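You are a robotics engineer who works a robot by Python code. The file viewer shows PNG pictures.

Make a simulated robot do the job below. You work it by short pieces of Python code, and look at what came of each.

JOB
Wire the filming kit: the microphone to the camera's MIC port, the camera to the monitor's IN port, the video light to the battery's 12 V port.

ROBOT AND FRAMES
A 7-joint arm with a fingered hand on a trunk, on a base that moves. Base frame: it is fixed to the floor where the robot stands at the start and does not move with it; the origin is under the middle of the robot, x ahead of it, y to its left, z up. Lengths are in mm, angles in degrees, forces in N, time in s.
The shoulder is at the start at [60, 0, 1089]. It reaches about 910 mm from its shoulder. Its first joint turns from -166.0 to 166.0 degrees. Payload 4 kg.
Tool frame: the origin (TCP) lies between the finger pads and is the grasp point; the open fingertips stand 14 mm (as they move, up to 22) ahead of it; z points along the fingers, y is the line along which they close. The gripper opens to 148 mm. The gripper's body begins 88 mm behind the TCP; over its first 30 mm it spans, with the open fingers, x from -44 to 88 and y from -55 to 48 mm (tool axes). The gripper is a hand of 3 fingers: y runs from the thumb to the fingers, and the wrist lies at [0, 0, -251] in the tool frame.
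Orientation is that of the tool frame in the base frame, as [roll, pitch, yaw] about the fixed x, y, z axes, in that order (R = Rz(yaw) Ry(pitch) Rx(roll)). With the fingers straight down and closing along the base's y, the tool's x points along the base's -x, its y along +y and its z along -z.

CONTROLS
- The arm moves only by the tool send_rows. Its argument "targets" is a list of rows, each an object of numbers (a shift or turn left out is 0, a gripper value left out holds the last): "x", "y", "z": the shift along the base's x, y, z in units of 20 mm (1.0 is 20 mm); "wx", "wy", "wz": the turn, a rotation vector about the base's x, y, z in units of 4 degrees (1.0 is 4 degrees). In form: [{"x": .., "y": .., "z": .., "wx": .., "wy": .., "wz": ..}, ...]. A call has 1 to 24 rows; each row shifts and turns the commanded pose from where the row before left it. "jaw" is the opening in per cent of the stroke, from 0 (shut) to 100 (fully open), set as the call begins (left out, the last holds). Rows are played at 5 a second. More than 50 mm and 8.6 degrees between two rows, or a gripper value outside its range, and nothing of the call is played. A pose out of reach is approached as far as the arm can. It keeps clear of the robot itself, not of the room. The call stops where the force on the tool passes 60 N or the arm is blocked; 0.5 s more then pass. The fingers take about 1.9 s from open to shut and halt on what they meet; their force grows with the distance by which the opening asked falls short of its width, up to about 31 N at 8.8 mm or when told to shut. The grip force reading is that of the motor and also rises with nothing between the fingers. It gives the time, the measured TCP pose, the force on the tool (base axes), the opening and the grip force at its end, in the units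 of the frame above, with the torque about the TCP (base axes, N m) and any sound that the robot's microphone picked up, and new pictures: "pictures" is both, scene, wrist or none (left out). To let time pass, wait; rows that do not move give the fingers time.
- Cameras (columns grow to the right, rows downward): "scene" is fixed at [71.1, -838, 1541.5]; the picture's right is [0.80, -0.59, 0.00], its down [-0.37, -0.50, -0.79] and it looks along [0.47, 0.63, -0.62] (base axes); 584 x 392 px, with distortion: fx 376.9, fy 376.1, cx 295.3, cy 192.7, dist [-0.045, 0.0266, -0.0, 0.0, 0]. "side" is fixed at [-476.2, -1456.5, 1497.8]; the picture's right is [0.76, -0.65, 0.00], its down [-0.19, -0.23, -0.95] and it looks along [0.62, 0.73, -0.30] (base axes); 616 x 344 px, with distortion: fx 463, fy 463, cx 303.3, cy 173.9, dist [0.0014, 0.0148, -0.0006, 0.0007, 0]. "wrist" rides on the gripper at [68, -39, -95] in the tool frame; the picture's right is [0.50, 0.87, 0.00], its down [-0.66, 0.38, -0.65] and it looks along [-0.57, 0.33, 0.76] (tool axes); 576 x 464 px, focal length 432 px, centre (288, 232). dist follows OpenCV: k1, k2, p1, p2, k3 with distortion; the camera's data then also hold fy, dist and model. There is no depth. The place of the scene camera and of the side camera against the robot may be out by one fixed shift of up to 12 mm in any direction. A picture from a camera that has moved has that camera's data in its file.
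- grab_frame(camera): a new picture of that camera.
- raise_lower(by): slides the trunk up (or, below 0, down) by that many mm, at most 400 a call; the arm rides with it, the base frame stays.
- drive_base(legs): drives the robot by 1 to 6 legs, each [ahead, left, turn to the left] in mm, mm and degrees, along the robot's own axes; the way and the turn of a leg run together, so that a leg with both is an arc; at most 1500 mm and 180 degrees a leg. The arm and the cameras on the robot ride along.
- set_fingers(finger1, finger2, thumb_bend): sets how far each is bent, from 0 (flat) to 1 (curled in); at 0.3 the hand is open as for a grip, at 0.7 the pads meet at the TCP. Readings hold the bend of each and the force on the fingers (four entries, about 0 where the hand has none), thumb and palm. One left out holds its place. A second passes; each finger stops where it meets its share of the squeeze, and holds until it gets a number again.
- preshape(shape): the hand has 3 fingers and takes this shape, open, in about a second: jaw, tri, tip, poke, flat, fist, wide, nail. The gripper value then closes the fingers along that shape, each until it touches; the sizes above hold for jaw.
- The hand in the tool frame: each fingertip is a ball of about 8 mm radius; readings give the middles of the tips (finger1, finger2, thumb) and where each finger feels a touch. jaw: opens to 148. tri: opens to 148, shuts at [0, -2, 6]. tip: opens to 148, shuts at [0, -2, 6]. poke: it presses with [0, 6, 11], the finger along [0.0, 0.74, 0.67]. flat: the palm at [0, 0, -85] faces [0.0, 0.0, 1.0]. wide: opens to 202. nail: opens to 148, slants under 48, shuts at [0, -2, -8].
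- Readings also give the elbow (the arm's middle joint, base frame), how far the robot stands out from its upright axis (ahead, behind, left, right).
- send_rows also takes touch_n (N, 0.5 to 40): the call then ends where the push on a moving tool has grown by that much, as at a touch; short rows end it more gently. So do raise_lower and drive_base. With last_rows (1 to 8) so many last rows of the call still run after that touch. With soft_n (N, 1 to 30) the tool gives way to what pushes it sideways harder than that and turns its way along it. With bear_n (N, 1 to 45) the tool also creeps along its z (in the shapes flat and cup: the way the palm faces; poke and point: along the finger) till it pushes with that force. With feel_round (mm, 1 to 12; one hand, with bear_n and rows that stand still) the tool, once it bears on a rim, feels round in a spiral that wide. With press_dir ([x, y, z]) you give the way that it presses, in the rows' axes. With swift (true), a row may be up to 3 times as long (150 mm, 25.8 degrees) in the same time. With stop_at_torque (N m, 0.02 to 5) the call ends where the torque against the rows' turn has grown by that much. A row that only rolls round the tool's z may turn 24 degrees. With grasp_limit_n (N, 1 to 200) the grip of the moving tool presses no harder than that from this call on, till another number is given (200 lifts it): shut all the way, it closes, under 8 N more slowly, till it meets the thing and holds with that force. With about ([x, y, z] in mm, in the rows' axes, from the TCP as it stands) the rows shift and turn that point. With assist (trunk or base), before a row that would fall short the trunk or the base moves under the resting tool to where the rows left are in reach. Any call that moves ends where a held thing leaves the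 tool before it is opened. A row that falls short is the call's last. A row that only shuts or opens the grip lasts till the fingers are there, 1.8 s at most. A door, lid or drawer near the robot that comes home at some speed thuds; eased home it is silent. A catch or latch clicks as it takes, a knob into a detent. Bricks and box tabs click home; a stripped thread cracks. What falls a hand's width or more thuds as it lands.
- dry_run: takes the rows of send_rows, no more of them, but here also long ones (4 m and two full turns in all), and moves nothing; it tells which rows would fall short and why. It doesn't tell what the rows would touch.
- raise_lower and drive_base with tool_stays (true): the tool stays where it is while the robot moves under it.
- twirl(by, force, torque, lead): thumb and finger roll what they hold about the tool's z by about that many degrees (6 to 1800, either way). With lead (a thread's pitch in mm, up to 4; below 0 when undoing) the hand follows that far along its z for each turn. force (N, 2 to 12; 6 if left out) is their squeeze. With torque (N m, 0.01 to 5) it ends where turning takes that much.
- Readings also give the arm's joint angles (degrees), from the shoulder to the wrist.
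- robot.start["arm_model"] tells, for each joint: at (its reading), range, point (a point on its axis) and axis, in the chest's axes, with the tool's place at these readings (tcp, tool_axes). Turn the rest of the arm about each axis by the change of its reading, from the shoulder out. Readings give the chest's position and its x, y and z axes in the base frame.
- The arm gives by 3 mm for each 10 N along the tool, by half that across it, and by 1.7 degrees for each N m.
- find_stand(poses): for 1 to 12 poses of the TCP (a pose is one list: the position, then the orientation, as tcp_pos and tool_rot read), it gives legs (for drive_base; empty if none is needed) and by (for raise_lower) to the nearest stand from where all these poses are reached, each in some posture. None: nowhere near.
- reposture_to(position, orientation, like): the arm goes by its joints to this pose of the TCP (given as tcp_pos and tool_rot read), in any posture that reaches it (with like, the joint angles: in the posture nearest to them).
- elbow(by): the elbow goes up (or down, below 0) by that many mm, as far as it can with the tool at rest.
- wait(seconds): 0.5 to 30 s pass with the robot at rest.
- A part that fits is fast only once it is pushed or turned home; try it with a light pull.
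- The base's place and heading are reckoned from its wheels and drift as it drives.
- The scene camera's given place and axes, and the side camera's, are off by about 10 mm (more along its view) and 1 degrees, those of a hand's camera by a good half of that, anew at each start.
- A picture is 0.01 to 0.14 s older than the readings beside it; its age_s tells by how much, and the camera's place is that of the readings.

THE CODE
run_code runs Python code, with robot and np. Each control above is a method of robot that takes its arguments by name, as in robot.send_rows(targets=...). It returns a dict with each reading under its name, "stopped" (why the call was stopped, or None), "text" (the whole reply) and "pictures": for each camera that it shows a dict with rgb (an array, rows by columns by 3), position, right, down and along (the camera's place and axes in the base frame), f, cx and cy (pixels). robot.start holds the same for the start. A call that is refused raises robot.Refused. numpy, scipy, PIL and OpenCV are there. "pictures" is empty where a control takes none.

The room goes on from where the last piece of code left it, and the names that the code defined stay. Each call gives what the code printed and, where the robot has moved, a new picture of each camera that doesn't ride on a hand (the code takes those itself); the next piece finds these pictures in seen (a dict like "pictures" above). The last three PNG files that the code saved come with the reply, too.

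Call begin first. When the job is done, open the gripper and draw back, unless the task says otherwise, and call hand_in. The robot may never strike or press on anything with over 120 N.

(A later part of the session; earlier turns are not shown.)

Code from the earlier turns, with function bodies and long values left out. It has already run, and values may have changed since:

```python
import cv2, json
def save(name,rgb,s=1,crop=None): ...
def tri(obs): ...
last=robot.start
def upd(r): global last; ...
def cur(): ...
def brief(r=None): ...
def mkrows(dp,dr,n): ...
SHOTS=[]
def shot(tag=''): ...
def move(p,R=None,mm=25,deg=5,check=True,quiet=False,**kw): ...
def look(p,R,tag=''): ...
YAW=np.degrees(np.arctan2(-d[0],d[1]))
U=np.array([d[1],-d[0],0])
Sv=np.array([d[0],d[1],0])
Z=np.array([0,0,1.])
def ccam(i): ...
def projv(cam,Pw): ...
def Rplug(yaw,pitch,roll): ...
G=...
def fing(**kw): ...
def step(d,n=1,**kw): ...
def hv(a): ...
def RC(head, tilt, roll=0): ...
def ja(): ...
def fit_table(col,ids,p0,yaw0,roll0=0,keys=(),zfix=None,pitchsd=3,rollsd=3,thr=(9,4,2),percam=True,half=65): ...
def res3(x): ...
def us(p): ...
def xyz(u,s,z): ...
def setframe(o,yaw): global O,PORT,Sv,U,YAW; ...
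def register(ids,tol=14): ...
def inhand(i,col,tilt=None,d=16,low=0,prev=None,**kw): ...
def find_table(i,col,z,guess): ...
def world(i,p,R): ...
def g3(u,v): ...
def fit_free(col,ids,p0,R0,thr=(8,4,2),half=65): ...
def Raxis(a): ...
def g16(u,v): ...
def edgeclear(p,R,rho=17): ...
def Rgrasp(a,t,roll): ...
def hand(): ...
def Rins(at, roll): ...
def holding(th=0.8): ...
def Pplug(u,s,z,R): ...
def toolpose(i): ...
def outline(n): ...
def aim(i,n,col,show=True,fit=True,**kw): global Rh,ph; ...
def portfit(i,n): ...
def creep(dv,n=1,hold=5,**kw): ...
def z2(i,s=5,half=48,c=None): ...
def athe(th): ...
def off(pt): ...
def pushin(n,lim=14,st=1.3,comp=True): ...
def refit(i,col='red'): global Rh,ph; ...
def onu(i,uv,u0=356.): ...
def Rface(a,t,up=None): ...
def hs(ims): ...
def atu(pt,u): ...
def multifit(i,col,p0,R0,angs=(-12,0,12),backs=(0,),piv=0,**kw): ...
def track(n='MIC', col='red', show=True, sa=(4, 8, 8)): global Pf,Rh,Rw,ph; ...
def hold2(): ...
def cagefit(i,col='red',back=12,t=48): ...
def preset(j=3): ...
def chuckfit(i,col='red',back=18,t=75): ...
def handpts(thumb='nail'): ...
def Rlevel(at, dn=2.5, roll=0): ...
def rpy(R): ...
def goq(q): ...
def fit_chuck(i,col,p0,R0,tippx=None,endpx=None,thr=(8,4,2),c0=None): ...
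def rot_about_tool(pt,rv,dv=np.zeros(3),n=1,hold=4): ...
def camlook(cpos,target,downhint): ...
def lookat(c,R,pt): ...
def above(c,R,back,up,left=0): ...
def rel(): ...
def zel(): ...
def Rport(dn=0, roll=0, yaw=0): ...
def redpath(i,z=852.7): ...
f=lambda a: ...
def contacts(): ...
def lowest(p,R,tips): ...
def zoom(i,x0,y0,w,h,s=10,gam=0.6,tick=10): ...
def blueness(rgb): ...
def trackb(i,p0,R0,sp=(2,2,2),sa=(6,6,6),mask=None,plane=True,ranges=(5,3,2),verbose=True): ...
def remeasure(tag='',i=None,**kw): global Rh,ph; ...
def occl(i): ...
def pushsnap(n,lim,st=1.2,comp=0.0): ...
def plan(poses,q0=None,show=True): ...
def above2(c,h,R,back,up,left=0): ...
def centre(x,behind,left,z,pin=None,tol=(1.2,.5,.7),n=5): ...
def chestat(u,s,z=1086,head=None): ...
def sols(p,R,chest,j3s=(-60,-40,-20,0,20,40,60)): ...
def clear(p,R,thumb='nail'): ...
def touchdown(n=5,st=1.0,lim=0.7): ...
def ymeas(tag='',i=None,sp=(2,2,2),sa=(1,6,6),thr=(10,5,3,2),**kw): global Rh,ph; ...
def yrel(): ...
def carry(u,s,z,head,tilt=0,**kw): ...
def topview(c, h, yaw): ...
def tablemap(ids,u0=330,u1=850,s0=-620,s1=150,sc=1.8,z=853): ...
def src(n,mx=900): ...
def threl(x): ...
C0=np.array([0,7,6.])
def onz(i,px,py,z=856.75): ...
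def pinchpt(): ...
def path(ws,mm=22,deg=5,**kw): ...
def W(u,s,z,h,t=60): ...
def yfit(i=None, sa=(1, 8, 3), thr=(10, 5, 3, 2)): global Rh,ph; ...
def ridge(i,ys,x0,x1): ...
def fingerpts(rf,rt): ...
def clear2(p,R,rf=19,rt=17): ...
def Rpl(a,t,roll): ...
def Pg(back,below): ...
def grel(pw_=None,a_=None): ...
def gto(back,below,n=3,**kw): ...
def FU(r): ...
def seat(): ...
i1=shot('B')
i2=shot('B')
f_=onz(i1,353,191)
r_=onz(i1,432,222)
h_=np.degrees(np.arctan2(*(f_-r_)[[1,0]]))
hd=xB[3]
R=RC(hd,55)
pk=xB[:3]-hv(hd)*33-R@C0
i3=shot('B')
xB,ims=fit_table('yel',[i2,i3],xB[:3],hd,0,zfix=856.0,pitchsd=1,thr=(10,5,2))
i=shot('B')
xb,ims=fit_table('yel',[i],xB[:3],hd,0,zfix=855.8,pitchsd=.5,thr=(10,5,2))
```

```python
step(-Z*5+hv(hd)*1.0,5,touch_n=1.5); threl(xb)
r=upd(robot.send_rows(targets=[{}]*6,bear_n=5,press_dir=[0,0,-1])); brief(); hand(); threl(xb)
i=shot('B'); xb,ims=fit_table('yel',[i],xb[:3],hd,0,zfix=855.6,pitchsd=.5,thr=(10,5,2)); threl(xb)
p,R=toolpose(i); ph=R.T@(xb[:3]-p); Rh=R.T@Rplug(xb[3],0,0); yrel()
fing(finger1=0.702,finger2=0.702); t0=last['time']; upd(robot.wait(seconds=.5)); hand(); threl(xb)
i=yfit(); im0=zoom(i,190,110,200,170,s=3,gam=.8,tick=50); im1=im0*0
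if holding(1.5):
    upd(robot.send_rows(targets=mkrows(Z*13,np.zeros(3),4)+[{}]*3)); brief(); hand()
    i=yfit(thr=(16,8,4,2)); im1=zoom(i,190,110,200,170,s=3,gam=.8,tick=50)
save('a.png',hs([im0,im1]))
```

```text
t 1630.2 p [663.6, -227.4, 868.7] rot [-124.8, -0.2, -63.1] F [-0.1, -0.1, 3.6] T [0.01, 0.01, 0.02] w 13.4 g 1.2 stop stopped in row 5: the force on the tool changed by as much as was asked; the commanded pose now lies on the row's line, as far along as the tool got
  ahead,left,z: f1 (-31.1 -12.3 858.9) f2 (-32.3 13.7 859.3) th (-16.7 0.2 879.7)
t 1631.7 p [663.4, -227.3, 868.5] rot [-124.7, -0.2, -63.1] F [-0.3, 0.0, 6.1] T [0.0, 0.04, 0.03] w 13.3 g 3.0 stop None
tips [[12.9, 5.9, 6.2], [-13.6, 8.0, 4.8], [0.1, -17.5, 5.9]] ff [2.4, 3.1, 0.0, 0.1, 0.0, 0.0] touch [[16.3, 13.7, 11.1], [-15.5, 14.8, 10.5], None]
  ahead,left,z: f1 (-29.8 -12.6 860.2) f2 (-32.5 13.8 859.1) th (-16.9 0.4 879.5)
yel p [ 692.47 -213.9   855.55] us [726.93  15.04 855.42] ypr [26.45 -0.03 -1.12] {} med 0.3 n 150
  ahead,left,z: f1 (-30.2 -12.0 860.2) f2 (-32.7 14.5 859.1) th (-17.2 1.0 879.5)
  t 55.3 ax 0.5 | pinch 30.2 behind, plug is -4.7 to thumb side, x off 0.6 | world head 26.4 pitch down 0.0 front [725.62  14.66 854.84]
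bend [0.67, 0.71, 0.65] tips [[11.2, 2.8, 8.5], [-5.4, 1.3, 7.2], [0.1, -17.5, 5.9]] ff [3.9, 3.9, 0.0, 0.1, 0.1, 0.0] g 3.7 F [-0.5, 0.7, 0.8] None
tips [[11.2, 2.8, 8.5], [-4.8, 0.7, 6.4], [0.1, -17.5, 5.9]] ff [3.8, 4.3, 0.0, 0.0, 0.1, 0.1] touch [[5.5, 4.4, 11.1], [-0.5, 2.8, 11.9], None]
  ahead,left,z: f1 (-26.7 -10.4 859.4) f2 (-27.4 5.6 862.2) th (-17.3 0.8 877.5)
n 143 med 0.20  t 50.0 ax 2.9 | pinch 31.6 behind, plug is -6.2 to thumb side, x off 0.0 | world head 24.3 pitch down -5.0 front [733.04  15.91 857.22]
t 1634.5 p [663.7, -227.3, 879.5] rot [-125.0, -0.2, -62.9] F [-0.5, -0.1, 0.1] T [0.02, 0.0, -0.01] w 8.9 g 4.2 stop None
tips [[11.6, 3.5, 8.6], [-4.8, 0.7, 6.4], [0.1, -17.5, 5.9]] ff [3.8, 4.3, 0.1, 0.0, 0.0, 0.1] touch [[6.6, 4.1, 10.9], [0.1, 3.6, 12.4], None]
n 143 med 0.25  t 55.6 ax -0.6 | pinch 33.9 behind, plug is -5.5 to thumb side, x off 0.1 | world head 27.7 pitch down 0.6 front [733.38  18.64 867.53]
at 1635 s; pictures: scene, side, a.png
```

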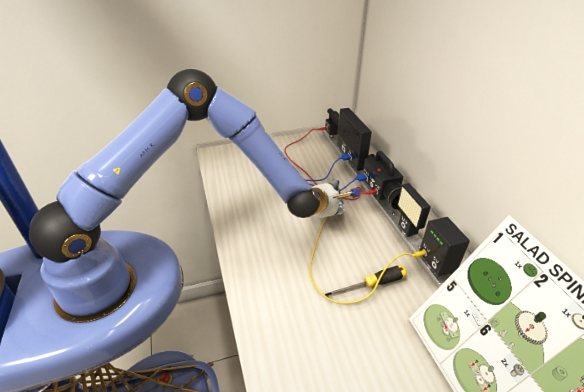

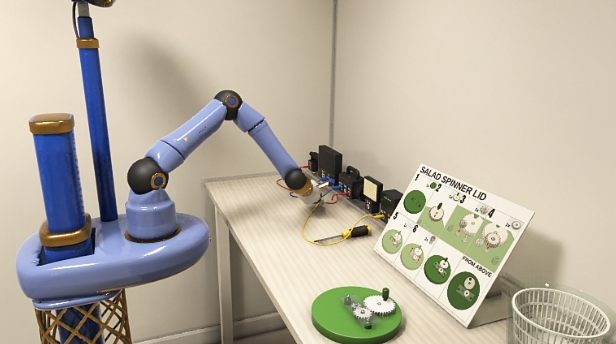

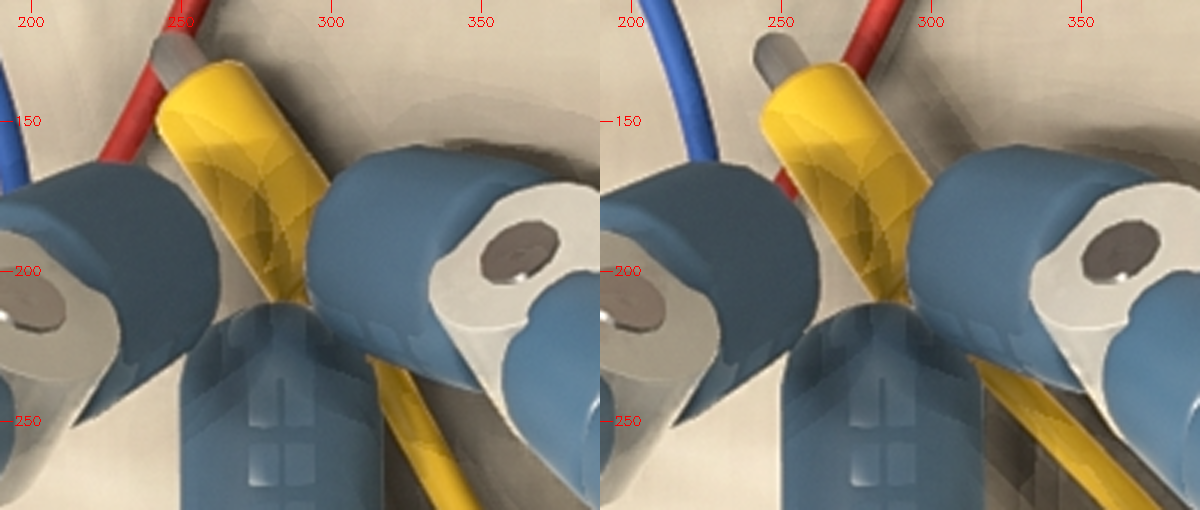

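```python
upd(robot.wait(seconds=3)); hand(); i=yfit(); im2=zoom(i,190,110,200,170,s=3,gam=.8,tick=50)
_,im=ymeas(i=i,sp=(2,2,2),sa=(1,8,8),thr=(4,2))
save('a.png',hs([im2,cv2.resize(im,(510,510))]))
```

```text
tips [[11.6, 3.5, 8.6], [-4.8, 0.7, 6.4], [0.1, -17.5, 5.9]] ff [3.6, 4.3, 0.1, 0.1, 0.0, 0.1] touch [[6.2, 4.7, 10.9], [-0.3, 4.4, 12.0], None]
n 143 med 0.23  t 55.7 ax -0.7 | pinch 34.0 behind, plug is -5.5 to thumb side, x off 0.1 | world head 27.8 pitch down 0.7 front [733.32  18.61 867.35]
yel d [-0.39 -0.13  0.22] rot(roll,pitch,yaw) [0.03 1.48 1.19] [] sd [0.48 0.28 0.41 0.99 1.27 0.98] n 143 med 0.22
  t 57.2 ax -1.9 | pinch 33.7 behind, plug is -4.4 to thumb side, x off 0.9 | world head 29.0 pitch down 2.2 front [733.14  18.24 867.57]
at 1638 s; pictures: scene, side, a.png
```

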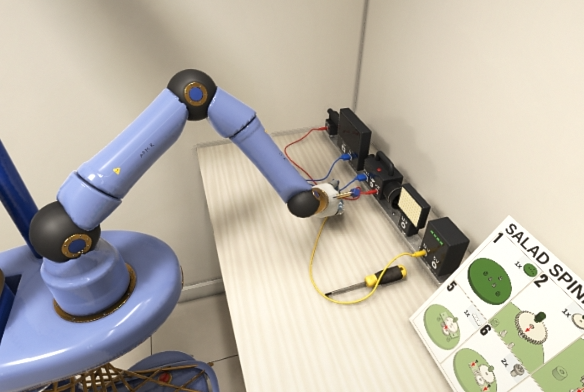

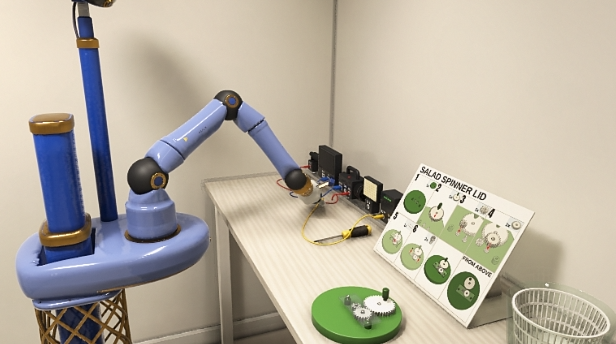

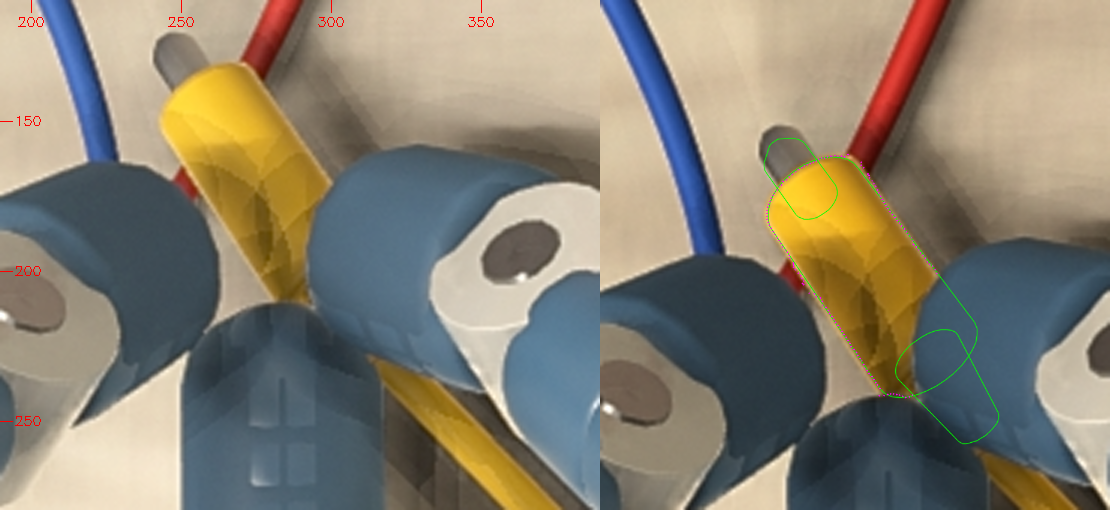

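```python
WB=[(728,12,892,25,55),(725,-60,910,5,55),(760,-165,910,YAW,55),(780,-176,903,YAW,55)]
rows=path([W(*w) for w in WB],mm=16,deg=4); print(len(rows),robot.dry_run(targets=rows[:24])['text'][:100])
upd(robot.send_rows(targets=rows[:24])); brief(); hand(); assert holding(1.5) and len(rows)<=24
i=yfit(sa=(1,8,5),thr=(16,8,4,2)); R=Rins(Rh[:,0],0); print(rpy(R),clear2(Pplug(825,-176.2,899.8,R),R,9,17))
upd(robot.send_rows(targets=path([(Pplug(802,-176.2,899.8,R),R)],mm=8,deg=3)+[{}]*2)); brief(); hand()
i=yfit(sa=(1,8,5)); d,im=aim(i,'L','yel',fit=False); print('held for',last['time']-t0); ja()
save('a.png',im)
```

```text
16 every row is in reach
fingertips at the last pose, as now bent (base frame): [[649.0, -410.0, 907.0]
t 1641.1 p [648.1, -398.0, 915.0] rot [-125.0, 0.3, -108.0] F [0.5, -0.1, -0.2] T [0.04, 0.05, -0.02] w 8.9 g 4.0 stop None
tips [[10.9, 2.9, 9.1], [-3.6, 1.6, 6.7], [0.1, -17.5, 5.9]] ff [3.7, 4.3, 0.1, 0.1, 0.1, 0.0] touch [[5.7, 4.5, 10.4], [-0.1, 4.3, 12.7], None]
n 145 med 0.16  t 56.5 ax -0.5 | pinch 33.9 behind, plug is -4.6 to thumb side, x off -0.0 | world head -17.5 pitch down 1.5 front [ 780.84 -177.    902.95]
[-123.50868550193636, 0.6838267400728719, -108.53827872794469] face 16.7 f2 d, table 44 f0 d, handle 62.4 f0 p
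t 1642.4 p [667.8, -402.4, 910.0] rot [-123.5, 0.7, -108.5] F [-0.4, 0.3, 0.3] T [0.06, -0.03, 0.01] w 8.9 g 4.1 stop None
tips [[10.9, 2.9, 9.1], [-3.6, 1.6, 6.7], [0.1, -17.5, 5.9]] ff [3.8, 4.2, 0.0, 0.0, 0.0, 0.1] touch [[5.8, 4.2, 10.5], [0.1, 3.4, 13.2], None]
n 147 med 0.21  t 55.8 ax -0.1 | pinch 33.8 behind, plug is -4.8 to thumb side, x off -0.1 | world head -18.4 pitch down -0.7 front [ 801.18 -175.5   899.22]
ring scale 0.984 port-tip (u,s,z) [13.76 -0.59 -1.33] | axis left -0.4 up 0.8 | los [ 0.66  0.44 -0.61] | port corr [-0.57 -0.71 -1.2 ] 64 | if touching: port-tip [-0.   -9.61 11.22]
held for 9.900000000000091
J [-30.0, 51.4, -38.8, 105.0, -25.8, -30.7, -129.9] elbow [ 349.31  -57.15 1277.57]
at 1642 s; pictures: scene, side, a.png
```

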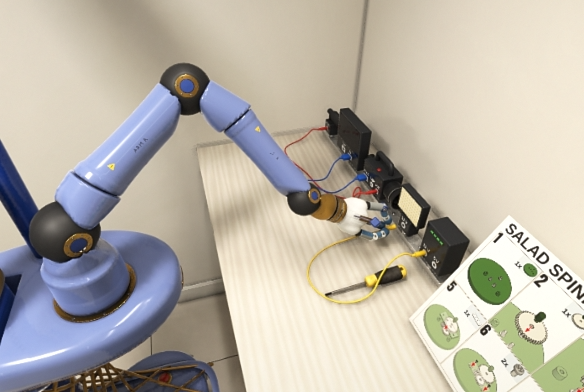

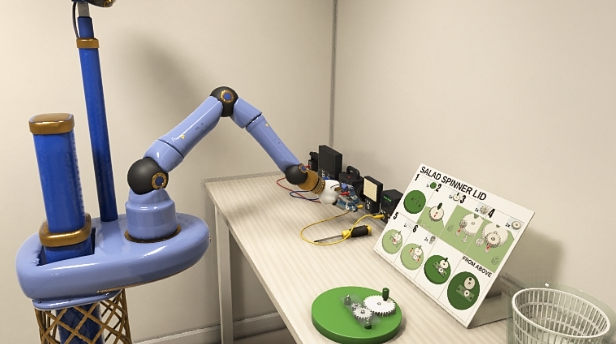

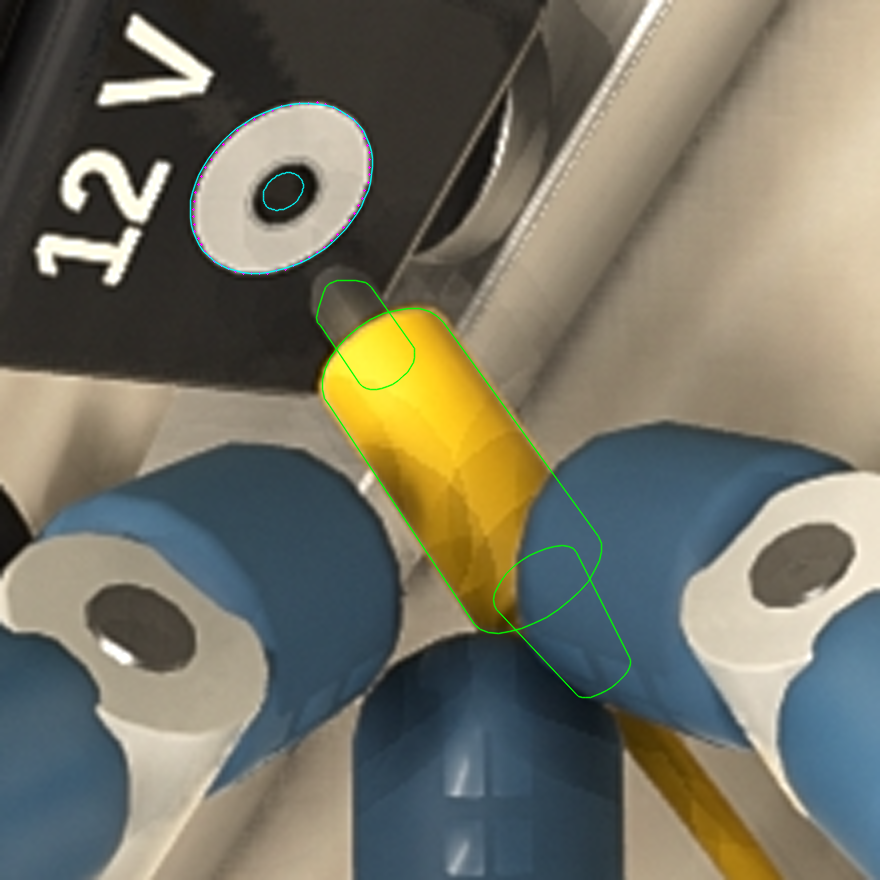

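```python
G['yel']['pl']=11.2
creep(9.5*U-0.5*Sv-1.3*Z,3,2)
i=yfit(sa=(1,8,5)); d,im0=aim(i,'L','yel',fit=False)
for k in range(2):
    if np.hypot(d[1],d[2])<0.8: break
    creep((d[1]*Sv+d[2]*Z)*.8,1,2); i=yfit(sa=(1,8,5)); d,im0=aim(i,'L','yel',fit=False)
creep((d[0]+0.3)*U+.5*(d[1]*Sv+d[2]*Z),2,2); i=yfit(sa=(1,8,5)); d,im=aim(i,'L','yel',fit=False); hand()
save('a.png',hs([cv2.resize(x,(600,600)) for x in(im0,im)]))
```

```text
F(u,s,z) [-0.31  0.08 -0.01] ff [3.7, 4.2, 0.0, 0.0, 0.0, 0.1]  
n 148 med 0.24  t 54.8 ax 0.6 | pinch 33.4 behind, plug is -4.8 to thumb side, x off -0.1 | world head -19.2 pitch down -1.7 front [ 809.41 -176.81  899.17]
ring scale 0.987 port-tip (u,s,z) [ 3.28 -0.13 -0.42] | axis left -1.1 up 1.8 | los [ 0.67  0.43 -0.6 ] | port corr [-0.48  0.1  -0.46] 57 | if touching: port-tip [ 0.   -2.24  2.52]
F(u,s,z) [-0.32  0.41 -0.02] ff [3.8, 4.1, 0.0, 0.0, 0.0, 0.0]  
n 142 med 0.32  t 54.8 ax 0.7 | pinch 33.2 behind, plug is -4.7 to thumb side, x off 0.0 | world head -19.2 pitch down -1.7 front [ 813.6  -176.52  900.08]
ring scale 0.990 port-tip (u,s,z) [ 0.09  0.15 -0.54] | axis left -1.1 up 1.8 | los [ 0.67  0.43 -0.6 ] | port corr [-0.15  0.09 -0.05] 54 | if touching: port-tip [-0.    0.1  -0.45]
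tips [[10.9, 2.9, 9.1], [-3.6, 1.6, 6.7], [0.1, -17.5, 5.9]] ff [3.8, 4.1, 0.0, 0.0, 0.0, 0.0] touch [[6.0, 4.1, 10.1], [0.2, 4.2, 12.4], None]
at 1644 s; pictures: scene, side, a.png
```

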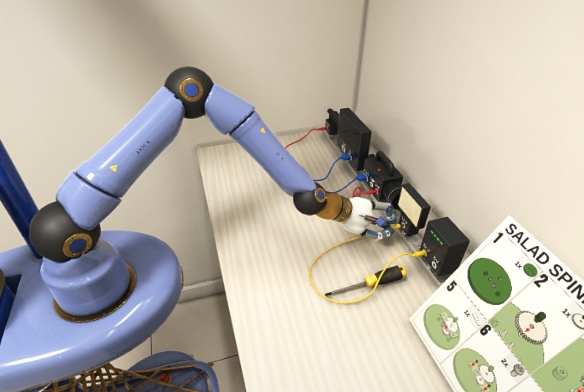

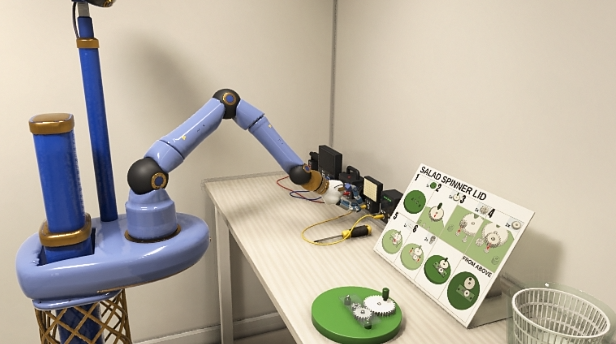

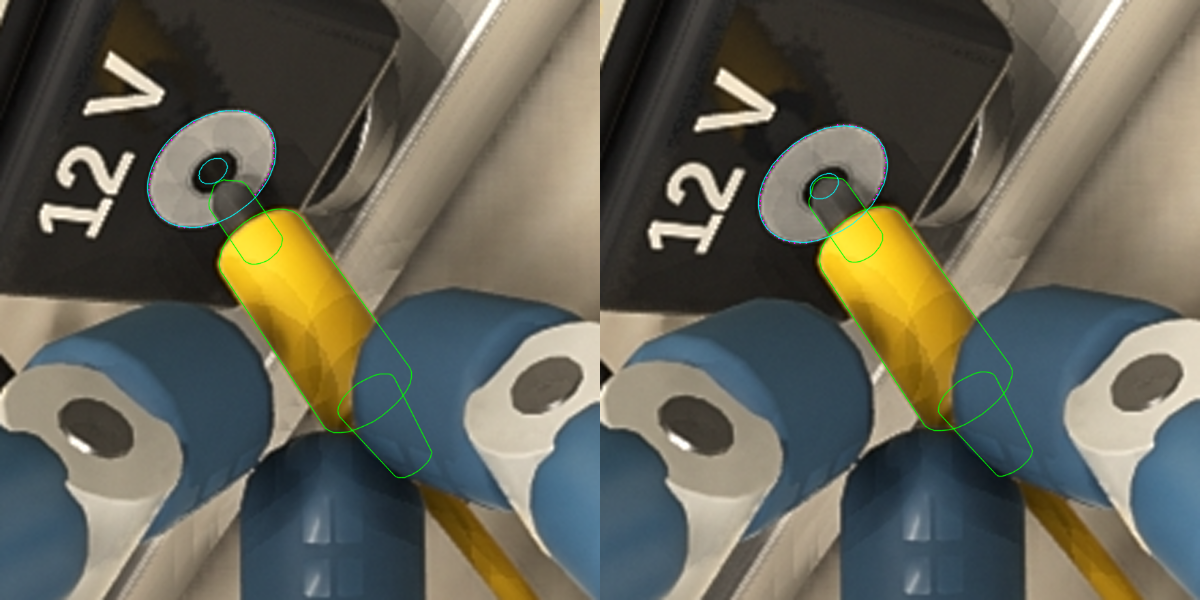

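```python
def dropnow():
    m=pinchpt()-ph; upv=np.cross(Rh[:,0],[1,0,0]); return -(m@upv)/np.linalg.norm(upv)
u0=us(cur()[0])
for k in range(5):
    r=creep(1.5*U-0.25*Z,1,2); i=yfit(sa=(1,8,5)); d,im=aim(i,'L','yel',fit=False); print('    tips',last['fingertips'][:2])
    if FU(r)<-4.5 or not holding(1.5) or dropnow()>6.3: break
hand(); save('a.png',im)
```

```text
F(u,s,z) [ 0.09 -0.04 -0.12] ff [3.7, 4.2, 0.0, 0.0, 0.0, 0.0]  
n 146 med 0.28  t 54.9 ax 0.5 | pinch 33.1 behind, plug is -4.7 to thumb side, x off 0.1 | world head -19.1 pitch down -1.6 front [ 815.11 -176.71  899.66]
ring scale 0.988 port-tip (u,s,z) [-1.18  0.18 -0.01] | axis left -0.9 up 1.6 | los [ 0.67  0.43 -0.6 ] | port corr [ 0.34 -0.74 -0.13] 52 | if touching: port-tip [-0.    0.94 -1.07]
    tips [[10.9, 2.9, 9.1], [-3.6, 1.6, 6.7]]
F(u,s,z) [ 0.27 -0.38 -0.3 ] ff [3.7, 4.4, 0.1, 0.0, 0.0, 0.0]  
n 148 med 0.31  t 55.0 ax 0.3 | pinch 33.1 behind, plug is -4.7 to thumb side, x off 0.1 | world head -18.8 pitch down -1.5 front [ 817.37 -175.57  898.44]
ring scale 0.983 port-tip (u,s,z) [-3.89 -0.95  0.58] | axis left -0.8 up 1.5 | los [ 0.67  0.43 -0.6 ] | port corr [-0.03 -0.31 -0.28] 49 | if touching: port-tip [ 0.    1.55 -2.9 ]
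    tips [[10.9, 2.9, 9.1], [-3.6, 1.6, 6.7]]
F(u,s,z) [-0.34  0.07  0.08] ff [3.7, 4.6, 0.0, 0.0, 0.0, 0.0]  
n 136 med 0.24  t 50.4 ax 2.1 | pinch 30.8 behind, plug is -6.2 to thumb side, x off -0.0 | world head -20.7 pitch down -6.0 front [ 815.27 -176.69  898.61]
ring scale 0.984 port-tip (u,s,z) [-2.47  0.35 -1.  ] | axis left -2.6 up 6.0 | los [ 0.67  0.43 -0.6 ] | port corr [-0.32 -0.71 -0.87] 50 | if touching: port-tip [ 0.    1.94 -3.22]
    tips [[10.9, 2.9, 9.1], [-3.6, 1.6, 6.7]]
F(u,s,z) [-0.93  0.49 -0.34] ff [0.0, 0.0, 0.1, 0.0, 0.1, 0.0] stopped in row 3: the held thing left the tool; the commanded pose is now the measured one 
n 0 med 0.16  t 50.7 ax 4.7 | pinch 32.5 behind, plug is -5.8 to thumb side, x off 0.1 | world head -23.3 pitch down -5.7 front [ 818.77 -173.11  899.09]
ring scale 0.983 port-tip (u,s,z) [-4.74 -2.65 -0.89] | axis left -5.1 up 5.8 | los [ 0.66  0.45 -0.59] | port corr [-0.02 -0.01 -0.05] 64 | if touching: port-tip [ 0.    0.59 -5.13]
    tips [[4.2, 1.6, 7.5], [-8.5, 4.9, 6.7]]
tips [[4.2, 1.6, 7.5], [-8.5, 4.9, 6.7], [0.1, -17.5, 5.9]] ff [0.0, 0.0, 0.1, 0.0, 0.1, 0.0] touch None
at 1648 s; pictures: scene, side, a.png
```

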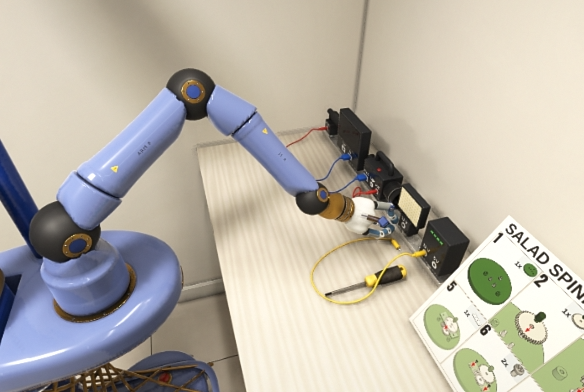

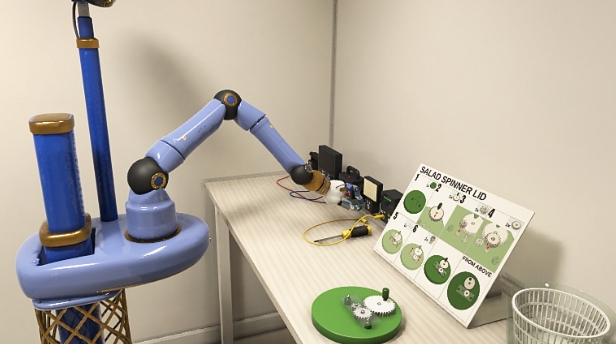

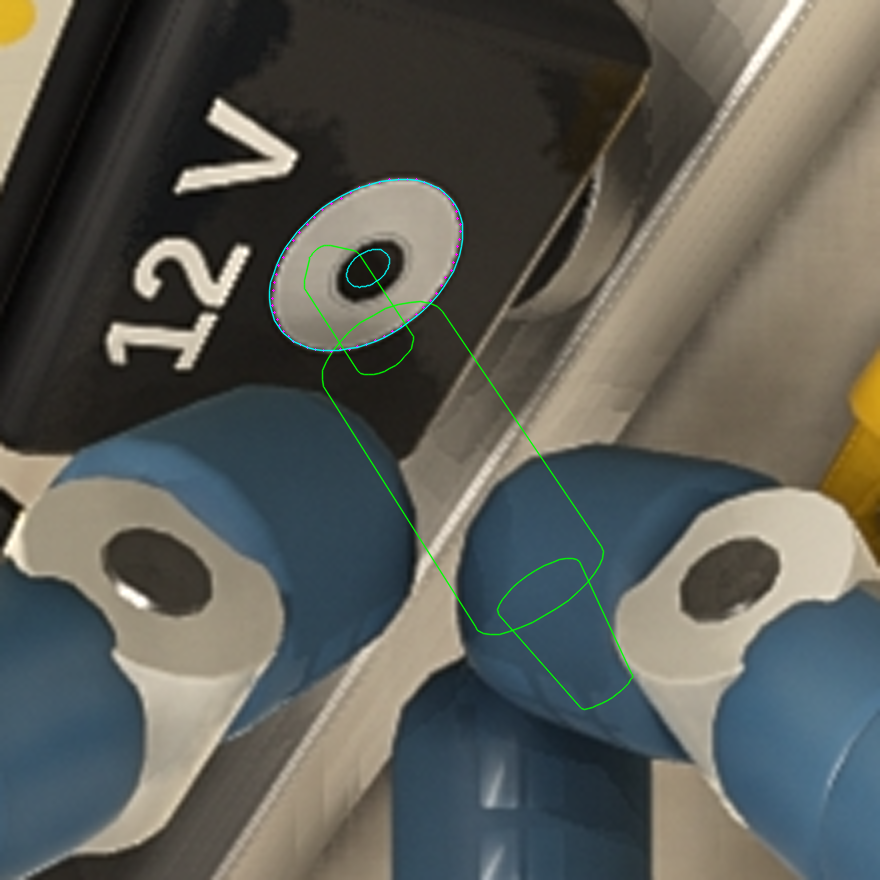

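```python
step(-U*25+Z*20,3); fing(finger1=0.5,finger2=0.5,thumb_bend=0.5)
move(xyz(735,-200,960),RC(YAW,45),mm=12,touch_n=3); upd(robot.wait(seconds=.5)); i1=shot('B')
move(xyz(735,-245,975),RC(YAW,40),mm=12,touch_n=3); upd(robot.wait(seconds=.5)); i2=shot('B')
save('a.png',hs([SHOTS[i1]['cam']['rgb'],SHOTS[i2]['cam']['rgb']]))
sc=robot.grab_frame(camera='scene')['pictures']['scene']['rgb']; save('b.png',sc,4,crop=(280,160,480,320))
```

```text
t 1649.0 p [661.1, -399.9, 929.0] rot [-123.3, 0.6, -108.6] F [0.4, -0.4, -0.2] T [-0.01, 0.0, 0.02] w 4.3 g 0.0 stop None
bend [0.53, 0.5, 0.51] tips [[33.9, 19.9, 6.1], [-38.5, 21.6, 6.4], [-0.2, -45.6, 6.3]] ff [0.0, 0.1, 0.0, 0.1, 0.1, 0.1] g 0.0 F [0.1, -1.2, 1.2] None
t 1653.2 p [633.1, -421.7, 959.5] rot [-134.7, 0.2, -108.0] F [-0.2, -0.2, -0.2] T [0.02, 0.01, -0.02] w 62.1 g 0.0 stop None
t 1656.3 p [619.4, -464.3, 974.6] rot [-140.3, -0.4, -107.9] F [-0.5, 0.0, 0.3] T [0.0, -0.01, 0.02] w 62.1 g 0.0 stop None
at 1657 s; pictures: scene, side, a.png, b.png
```

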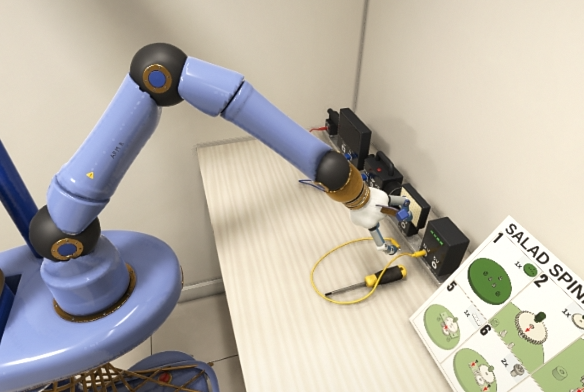

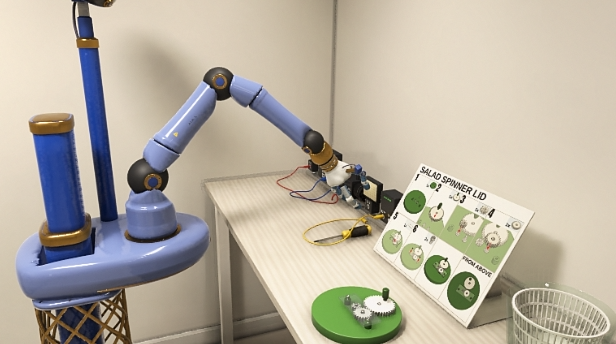

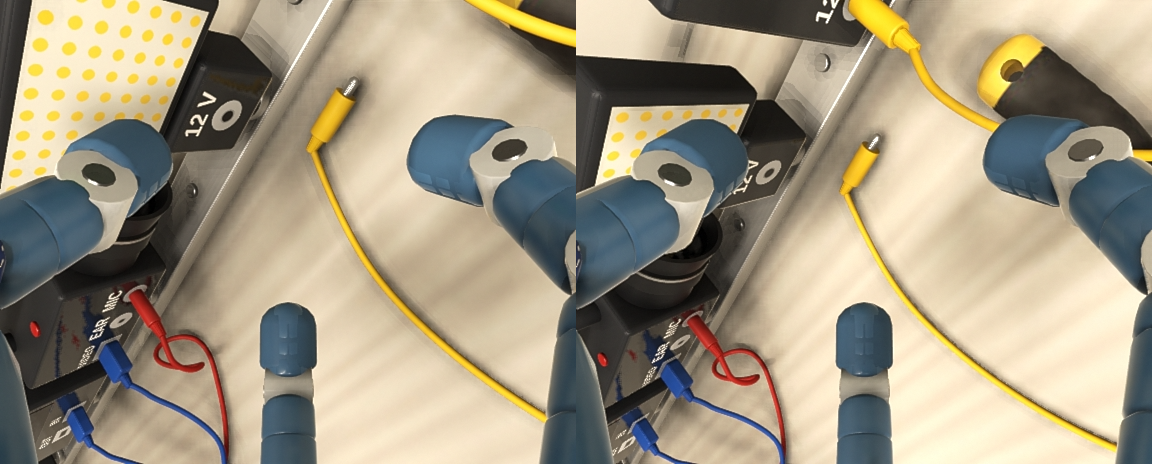

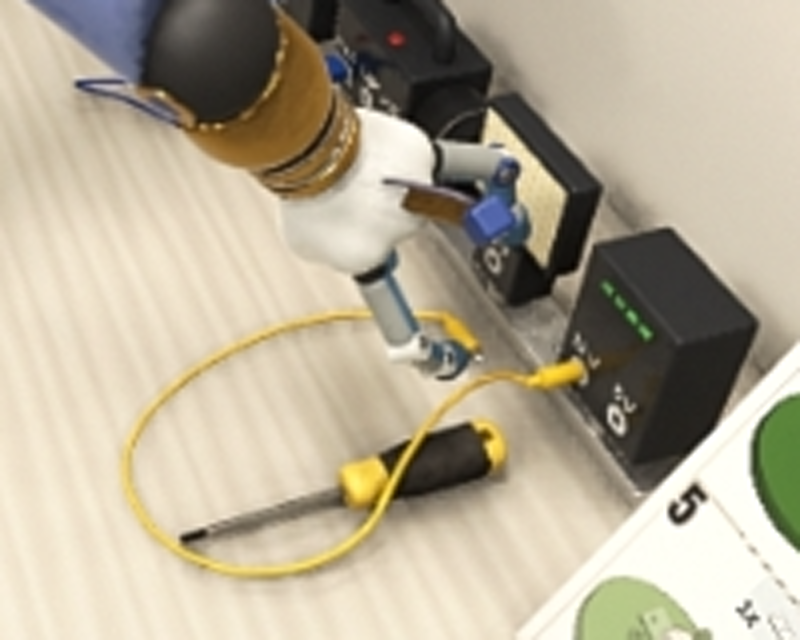

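```python
f_=onz(i1,343,97); r_=onz(i1,313,151); h_=np.degrees(np.arctan2(*(f_-r_)[[1,0]])); print(us(f_),h_)
xB,ims=fit_table('yel',[i1,i2],f_,h_,0,zfix=856.3,pitchsd=1,thr=(10,5,2))
cab=[us(onz(i1,x,y,852.6)).round(0) for x,y in((318,170),(338,222),(368,272),(405,315),(450,352),(500,390),(540,415))]; print(cab)
idc=[look(xyz(760,-150,1050),RC(YAW-20,50),'corner'),look(xyz(775,-80,1045),RC(YAW-45,55),'corner'),look(xyz(800,-105,1035),RC(YAW-45,58),'corner')]
save('a.png',hs([SHOTS[i]['cam']['rgb'] for i in idc[:2]])); save('b.png',SHOTS[idc[2]]['cam']['rgb'],2)
```

```text
[ 799.94 -207.88  856.62] -101.91419026755628
yel p [ 692.68 -449.83  855.97] us [ 800.37 -209.16  855.84] ypr [-106.13   -0.91   -2.18] {} med 0.43 n 202
[array([ 789., -168.,  852.]), array([ 761., -155.,  852.]), array([ 730., -148.,  852.]), array([ 701., -148.,  852.]), array([ 674., -153.,  852.]), array([ 649., -160.,  852.]), array([ 632., -166.,  852.])]
t 1658.2 p [673.4, -381.0, 1052.4] rot [-129.8, 0.3, -128.5] F [0.1, -1.0, 0.2] T [-0.01, -0.01, 0.03] w 62.1 g 0.0 stop None
431 [-52.6, 49.7, -66.1, 92.0, -127.0, -20.7, -6.3] [-25.5, -183.0, 1087.2]
t 1660.3 p [708.5, -320.4, 1045.5] rot [-125.2, 0.0, -153.2] F [-0.2, -0.4, -0.6] T [0.01, 0.02, -0.01] w 62.1 g 0.1 stop None
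432 [-56.1, 79.5, -91.5, 64.4, -135.9, -53.6, 47.3] [-25.4, -183.0, 1087.2]
t 1661.6 p [723.9, -349.5, 1032.6] rot [-122.1, -0.1, -152.9] F [0.1, 0.4, -0.3] T [-0.04, -0.02, 0.05] w 62.1 g 0.1 stop None
433 [-52.3, 82.3, -91.8, 61.9, -135.5, -50.0, 48.4] [-25.4, -183.1, 1087.2]
at 1662 s; pictures: scene, side, a.png, b.png
```

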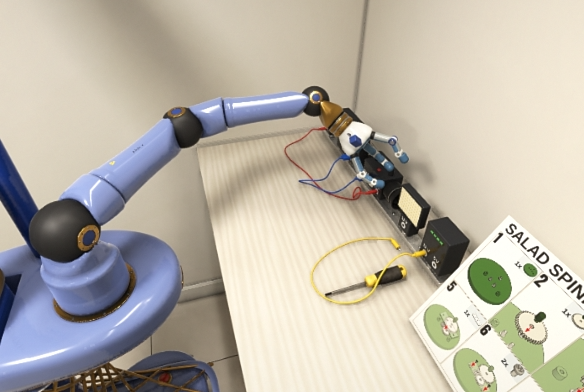

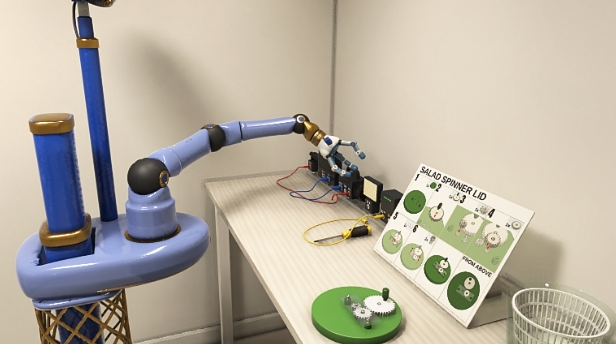

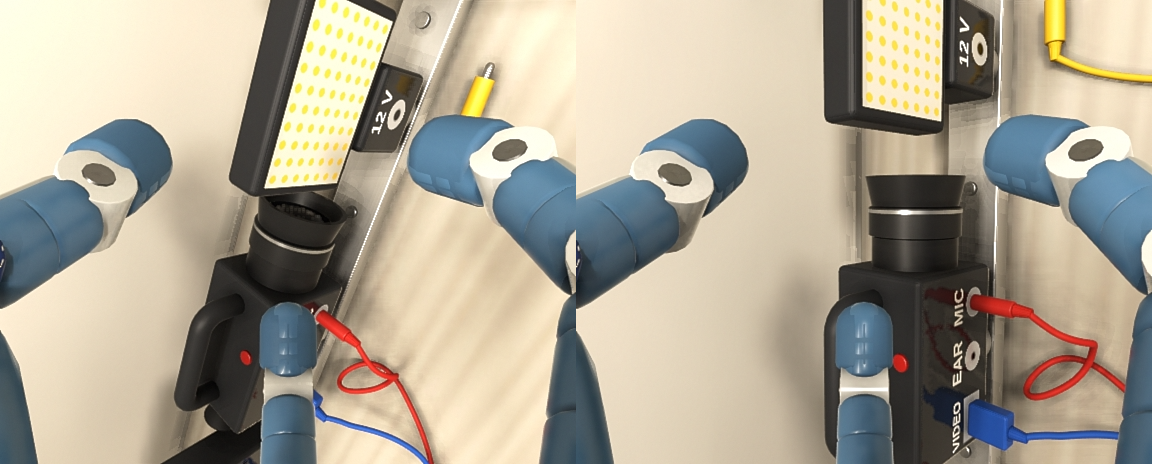

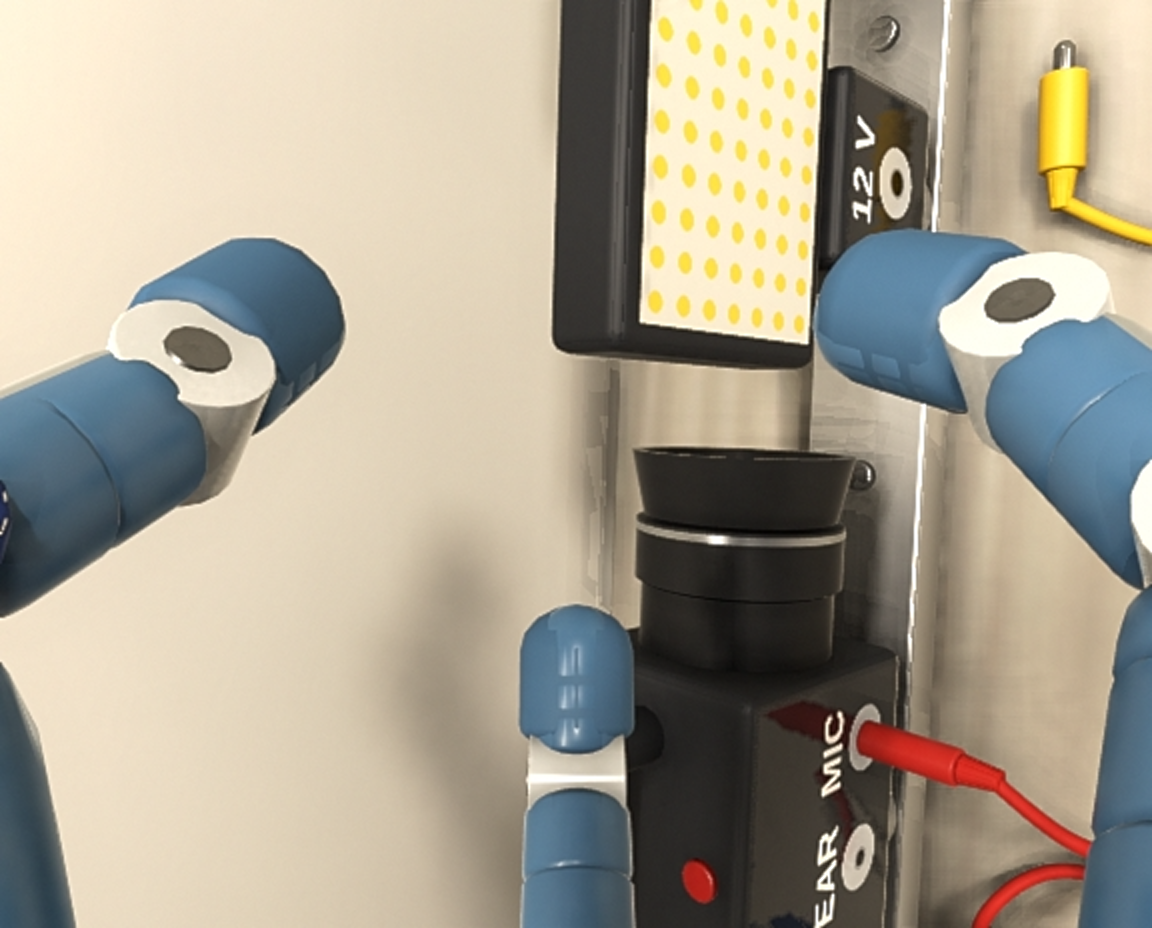

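```python
for nm,ob in (('white TL',[(431,264,187),(432,287,107),(433,320,161.5),(405,104,126)]),('white BL',[(431,334,183),(432,365,119),(433,405.5,172),(405,202,133)]),('back TL',[(431,230,181),(432,249.5,120),(433,277,174.5)])):
    t=tri([(ccam(i),x,y) for i,x,y in ob]); print(nm,us(t[0]),t[1])
def boxov(i,b,x0,y0,w,h,s=6):
    im=zoom(i,x0,y0,w,h,s=s,gam=.45,tick=20); c=ccam(i)
    C=[(u,s_,z) for u in b[0] for s_ in b[1] for z in b[2]]
    for A in C:
        for B_ in C:
            if sum(x!=y for x,y in zip(A,B_))==1:
                q=(projv(c,np.array([xyz(*A),xyz(*B_)]))-[x0,y0]+.5)*s; cv2.line(im,tuple(q[0].astype(int)),tuple(q[1].astype(int)),(0,255,0),1)
    return im
LB=((830,852),(-226,-126),(929,996))
save('a.png',hs([boxov(433,LB,260,110,100,90),boxov(431,LB,215,130,100,90)]))
```

```text
white TL [ 827.77 -131.88  992.58] [[-0.2, 2.6], [1.6, -0.8], [-1.7, -0.2], [0.4, -1.8]]
white BL [ 828.21 -132.54  932.98] [[1.9, -0.5], [1.2, 1.3], [-3.5, -1.3], [-0.4, 0.9]]
back TL [ 848.26 -127.51  996.5 ] [[-0.9, 0.1], [2.1, 0.7], [-1.3, -1.1]]
at 1662 s; pictures: a.png
```

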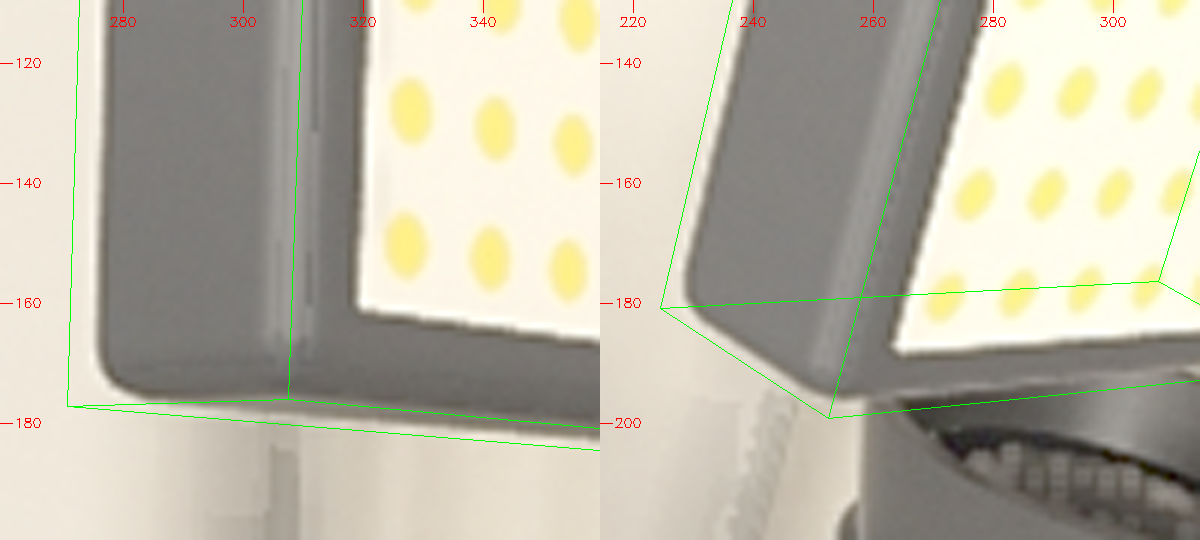

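```python
move(xyz(690,-100,1090),RC(YAW-45,40),mm=20,touch_n=4); ja()
Rv=RC(YAW-90,0)
print(sols(xyz(715,-147,930),Rv,None,(-40,-20,0,20)))
print('ridge',sols(xyz(828,-120,1005),RC(YAW,58,-45),None,(-40,-20,0,20,40)))
qs=plan([(xyz(640,-130,1050),RC(YAW-60,15),-40),(xyz(700,-147,970),Rv,-10)])
```

```text
t 1667.4 p [621.7, -312.7, 1090.3] rot [-140.0, -0.3, -153.0] F [0.3, -1.0, 0.8] T [0.0, 0.01, 0.02] w 62.1 g 0.1 stop None
J [-63.3, 64.0, -90.8, 79.1, -135.9, -60.6, 32.4] elbow [ 260.5    75.32 1235.17]
[(-40, '+', [-18, 62, -40, 51, 35, 77, -102], 37), (-40, '-', [-18, 62, -40, 51, -145, -77, 78], 19), (-20, '+', [-11, 58, -20, 51, 18, 74, -95], 41), (0, '+', [-3, 57, 0, 51, 0, 73, -87], 42), (20, '+', [6, 58, 20, 51, -18, 74, -79], 41)]
ridge [(-40, '-', [-41, 55, -40, 83, 91, -18, 86], 62), (-40, '+', [-41, 55, -40, 83, -89, 18, -94], 62), (-20, '-', [-29, 50, -20, 83, 80, -29, 84], 63), (-20, '+', [-29, 50, -20, 83, -100, 29, -96], 63), (0, '-', [-16, 48, 0, 83, 73, -39, 80], 63), (0, '+', [-16, 48, 0, 83, -107, 39, -100], 56), (20, '-', [-3, 50, 20, 83, 65, -48, 74], 63), (20, '+', [-3, 50, 20, 83, -115, 48, -106], 49), (40, '-', [9, 55, 40, 83, 57, -58, 67], 56), (40, '+', [9, 55, 40, 83, -123, 58, -112], 41)]
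[ -36.   36.  -40.   77. -170.  -67.   60.] err 0.0 elbow [ 286.  -66. 1343.]
[  -7.   51.  -10.   55. -172.  -75.   89.] err 0.0 elbow [ 378. -147. 1270.]
    [ 672. -132. 1041.] face 124 f1 tip, table 164 f1 tip, wall 445 wrist, screwdriver 196 f0 tip
    [ 653. -137. 1027.] face 137 f1 dj, table 153 f1 tip, wall 473 wrist, screwdriver 178 th tip
    [ 640. -130. 1050.] face 999 -, table 177 f0 tip, wall 485 wrist, screwdriver 199 th tip
    [ 662. -129. 1021.] face 117 f1 dj, table 149 f0 tip, wall 495 wrist, screwdriver 169 th tip
    [ 682. -134.  993.] face 75 f1 kn, table 123 f0 tip, wall 519 wrist, screwdriver 139 th tip
    [ 700. -147.  970.] face 47 f1 kn, table 103 f0 tip, wall 558 f1 kn, screwdriver 109 th tip
at 1667 s; pictures: scene, side
```

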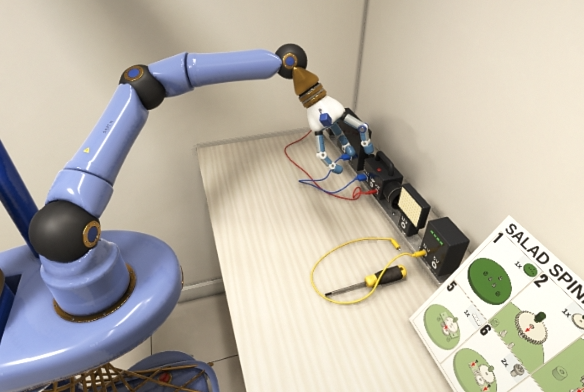

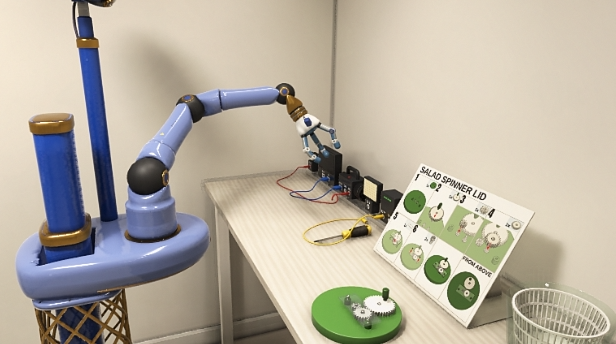

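```python
cp,cR=np.array(last['chest position']),np.array(last['chest axes']).T
tasks=[('drag',xyz(715,-147,850),Rv),('drag2',xyz(620,-147,855),Rv),('pick',xyz(715,-155,868),RC(YAW-15,58)),('ridge',xyz(828,-120,1005),RC(YAW,58,-45)),('L',xyz(805,-176,907),RC(YAW,65))]
for ds,dz in((-120,0),(-180,0),(-180,-60)):
    print('shift',ds,dz)
    for n,p,R in tasks: print('  ',n,[(s_[2],s_[3]) for s_ in sols(p,R,(cp+ds*Sv+dz*Z,cR),(10,30)) if s_[1]=='+'])
```

```text
shift -120 0
   drag [([-10, 67, 10, 45, -10, 69, -72], 42), ([-3, 70, 30, 45, -30, 71, -65], 42)]
   drag2 [([-9, 48, 10, 82, -10, 51, -67], 64), ([3, 52, 30, 82, -29, 54, -55], 60)]
   pick [([-17, 51, 10, 103, -123, 46, -32], 41), ([-2, 55, 30, 103, -127, 57, -41], 37)]
   ridge [([-22, 56, 10, 68, -97, 51, -114], 58), ([-11, 59, 30, 68, -110, 61, -117], 54)]
   L [([-7, 53, 10, 94, -154, 36, -24], 10), ([7, 57, 30, 94, -151, 42, -42], 13)]
shift -180 0
   drag [([-16, 74, 10, 31, -10, 75, -68], 29), ([-11, 75, 30, 32, -30, 77, -63], 29)]
   drag2 [([-16, 52, 10, 76, -10, 54, -62], 61), ([-4, 55, 30, 76, -29, 57, -50], 57)]
   pick [([-24, 54, 10, 96, -113, 47, -38], 50), ([-10, 58, 30, 96, -120, 59, -45], 44)]
   ridge [([-28, 62, 10, 56, -91, 55, -121], 50), ([-19, 65, 30, 56, -106, 64, -123], 49)]
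   L [([-13, 55, 10, 89, -143, 36, -31], 21), ([0, 59, 30, 89, -143, 44, -46], 21)]
shift -180 -60
   drag [([-16, 71, 10, 27, -10, 83, -69], 24), ([-12, 72, 30, 27, -29, 84, -65], 24)]
   drag2 [([-16, 46, 10, 74, -8, 60, -63], 54), ([-4, 49, 30, 74, -25, 63, -53], 51)]
   pick [([-24, 46, 10, 98, -106, 45, -46], 49), ([-10, 50, 30, 98, -113, 56, -51], 49)]
   ridge [([-28, 57, 10, 54, -86, 56, -129], 42), ([-19, 60, 30, 54, -101, 64, -130], 42)]
   L [([-13, 48, 10, 91, -136, 32, -38], 28), ([0, 52, 30, 91, -135, 40, -52], 28)]
at 1667 s; pictures: none, as the robot has not moved
```

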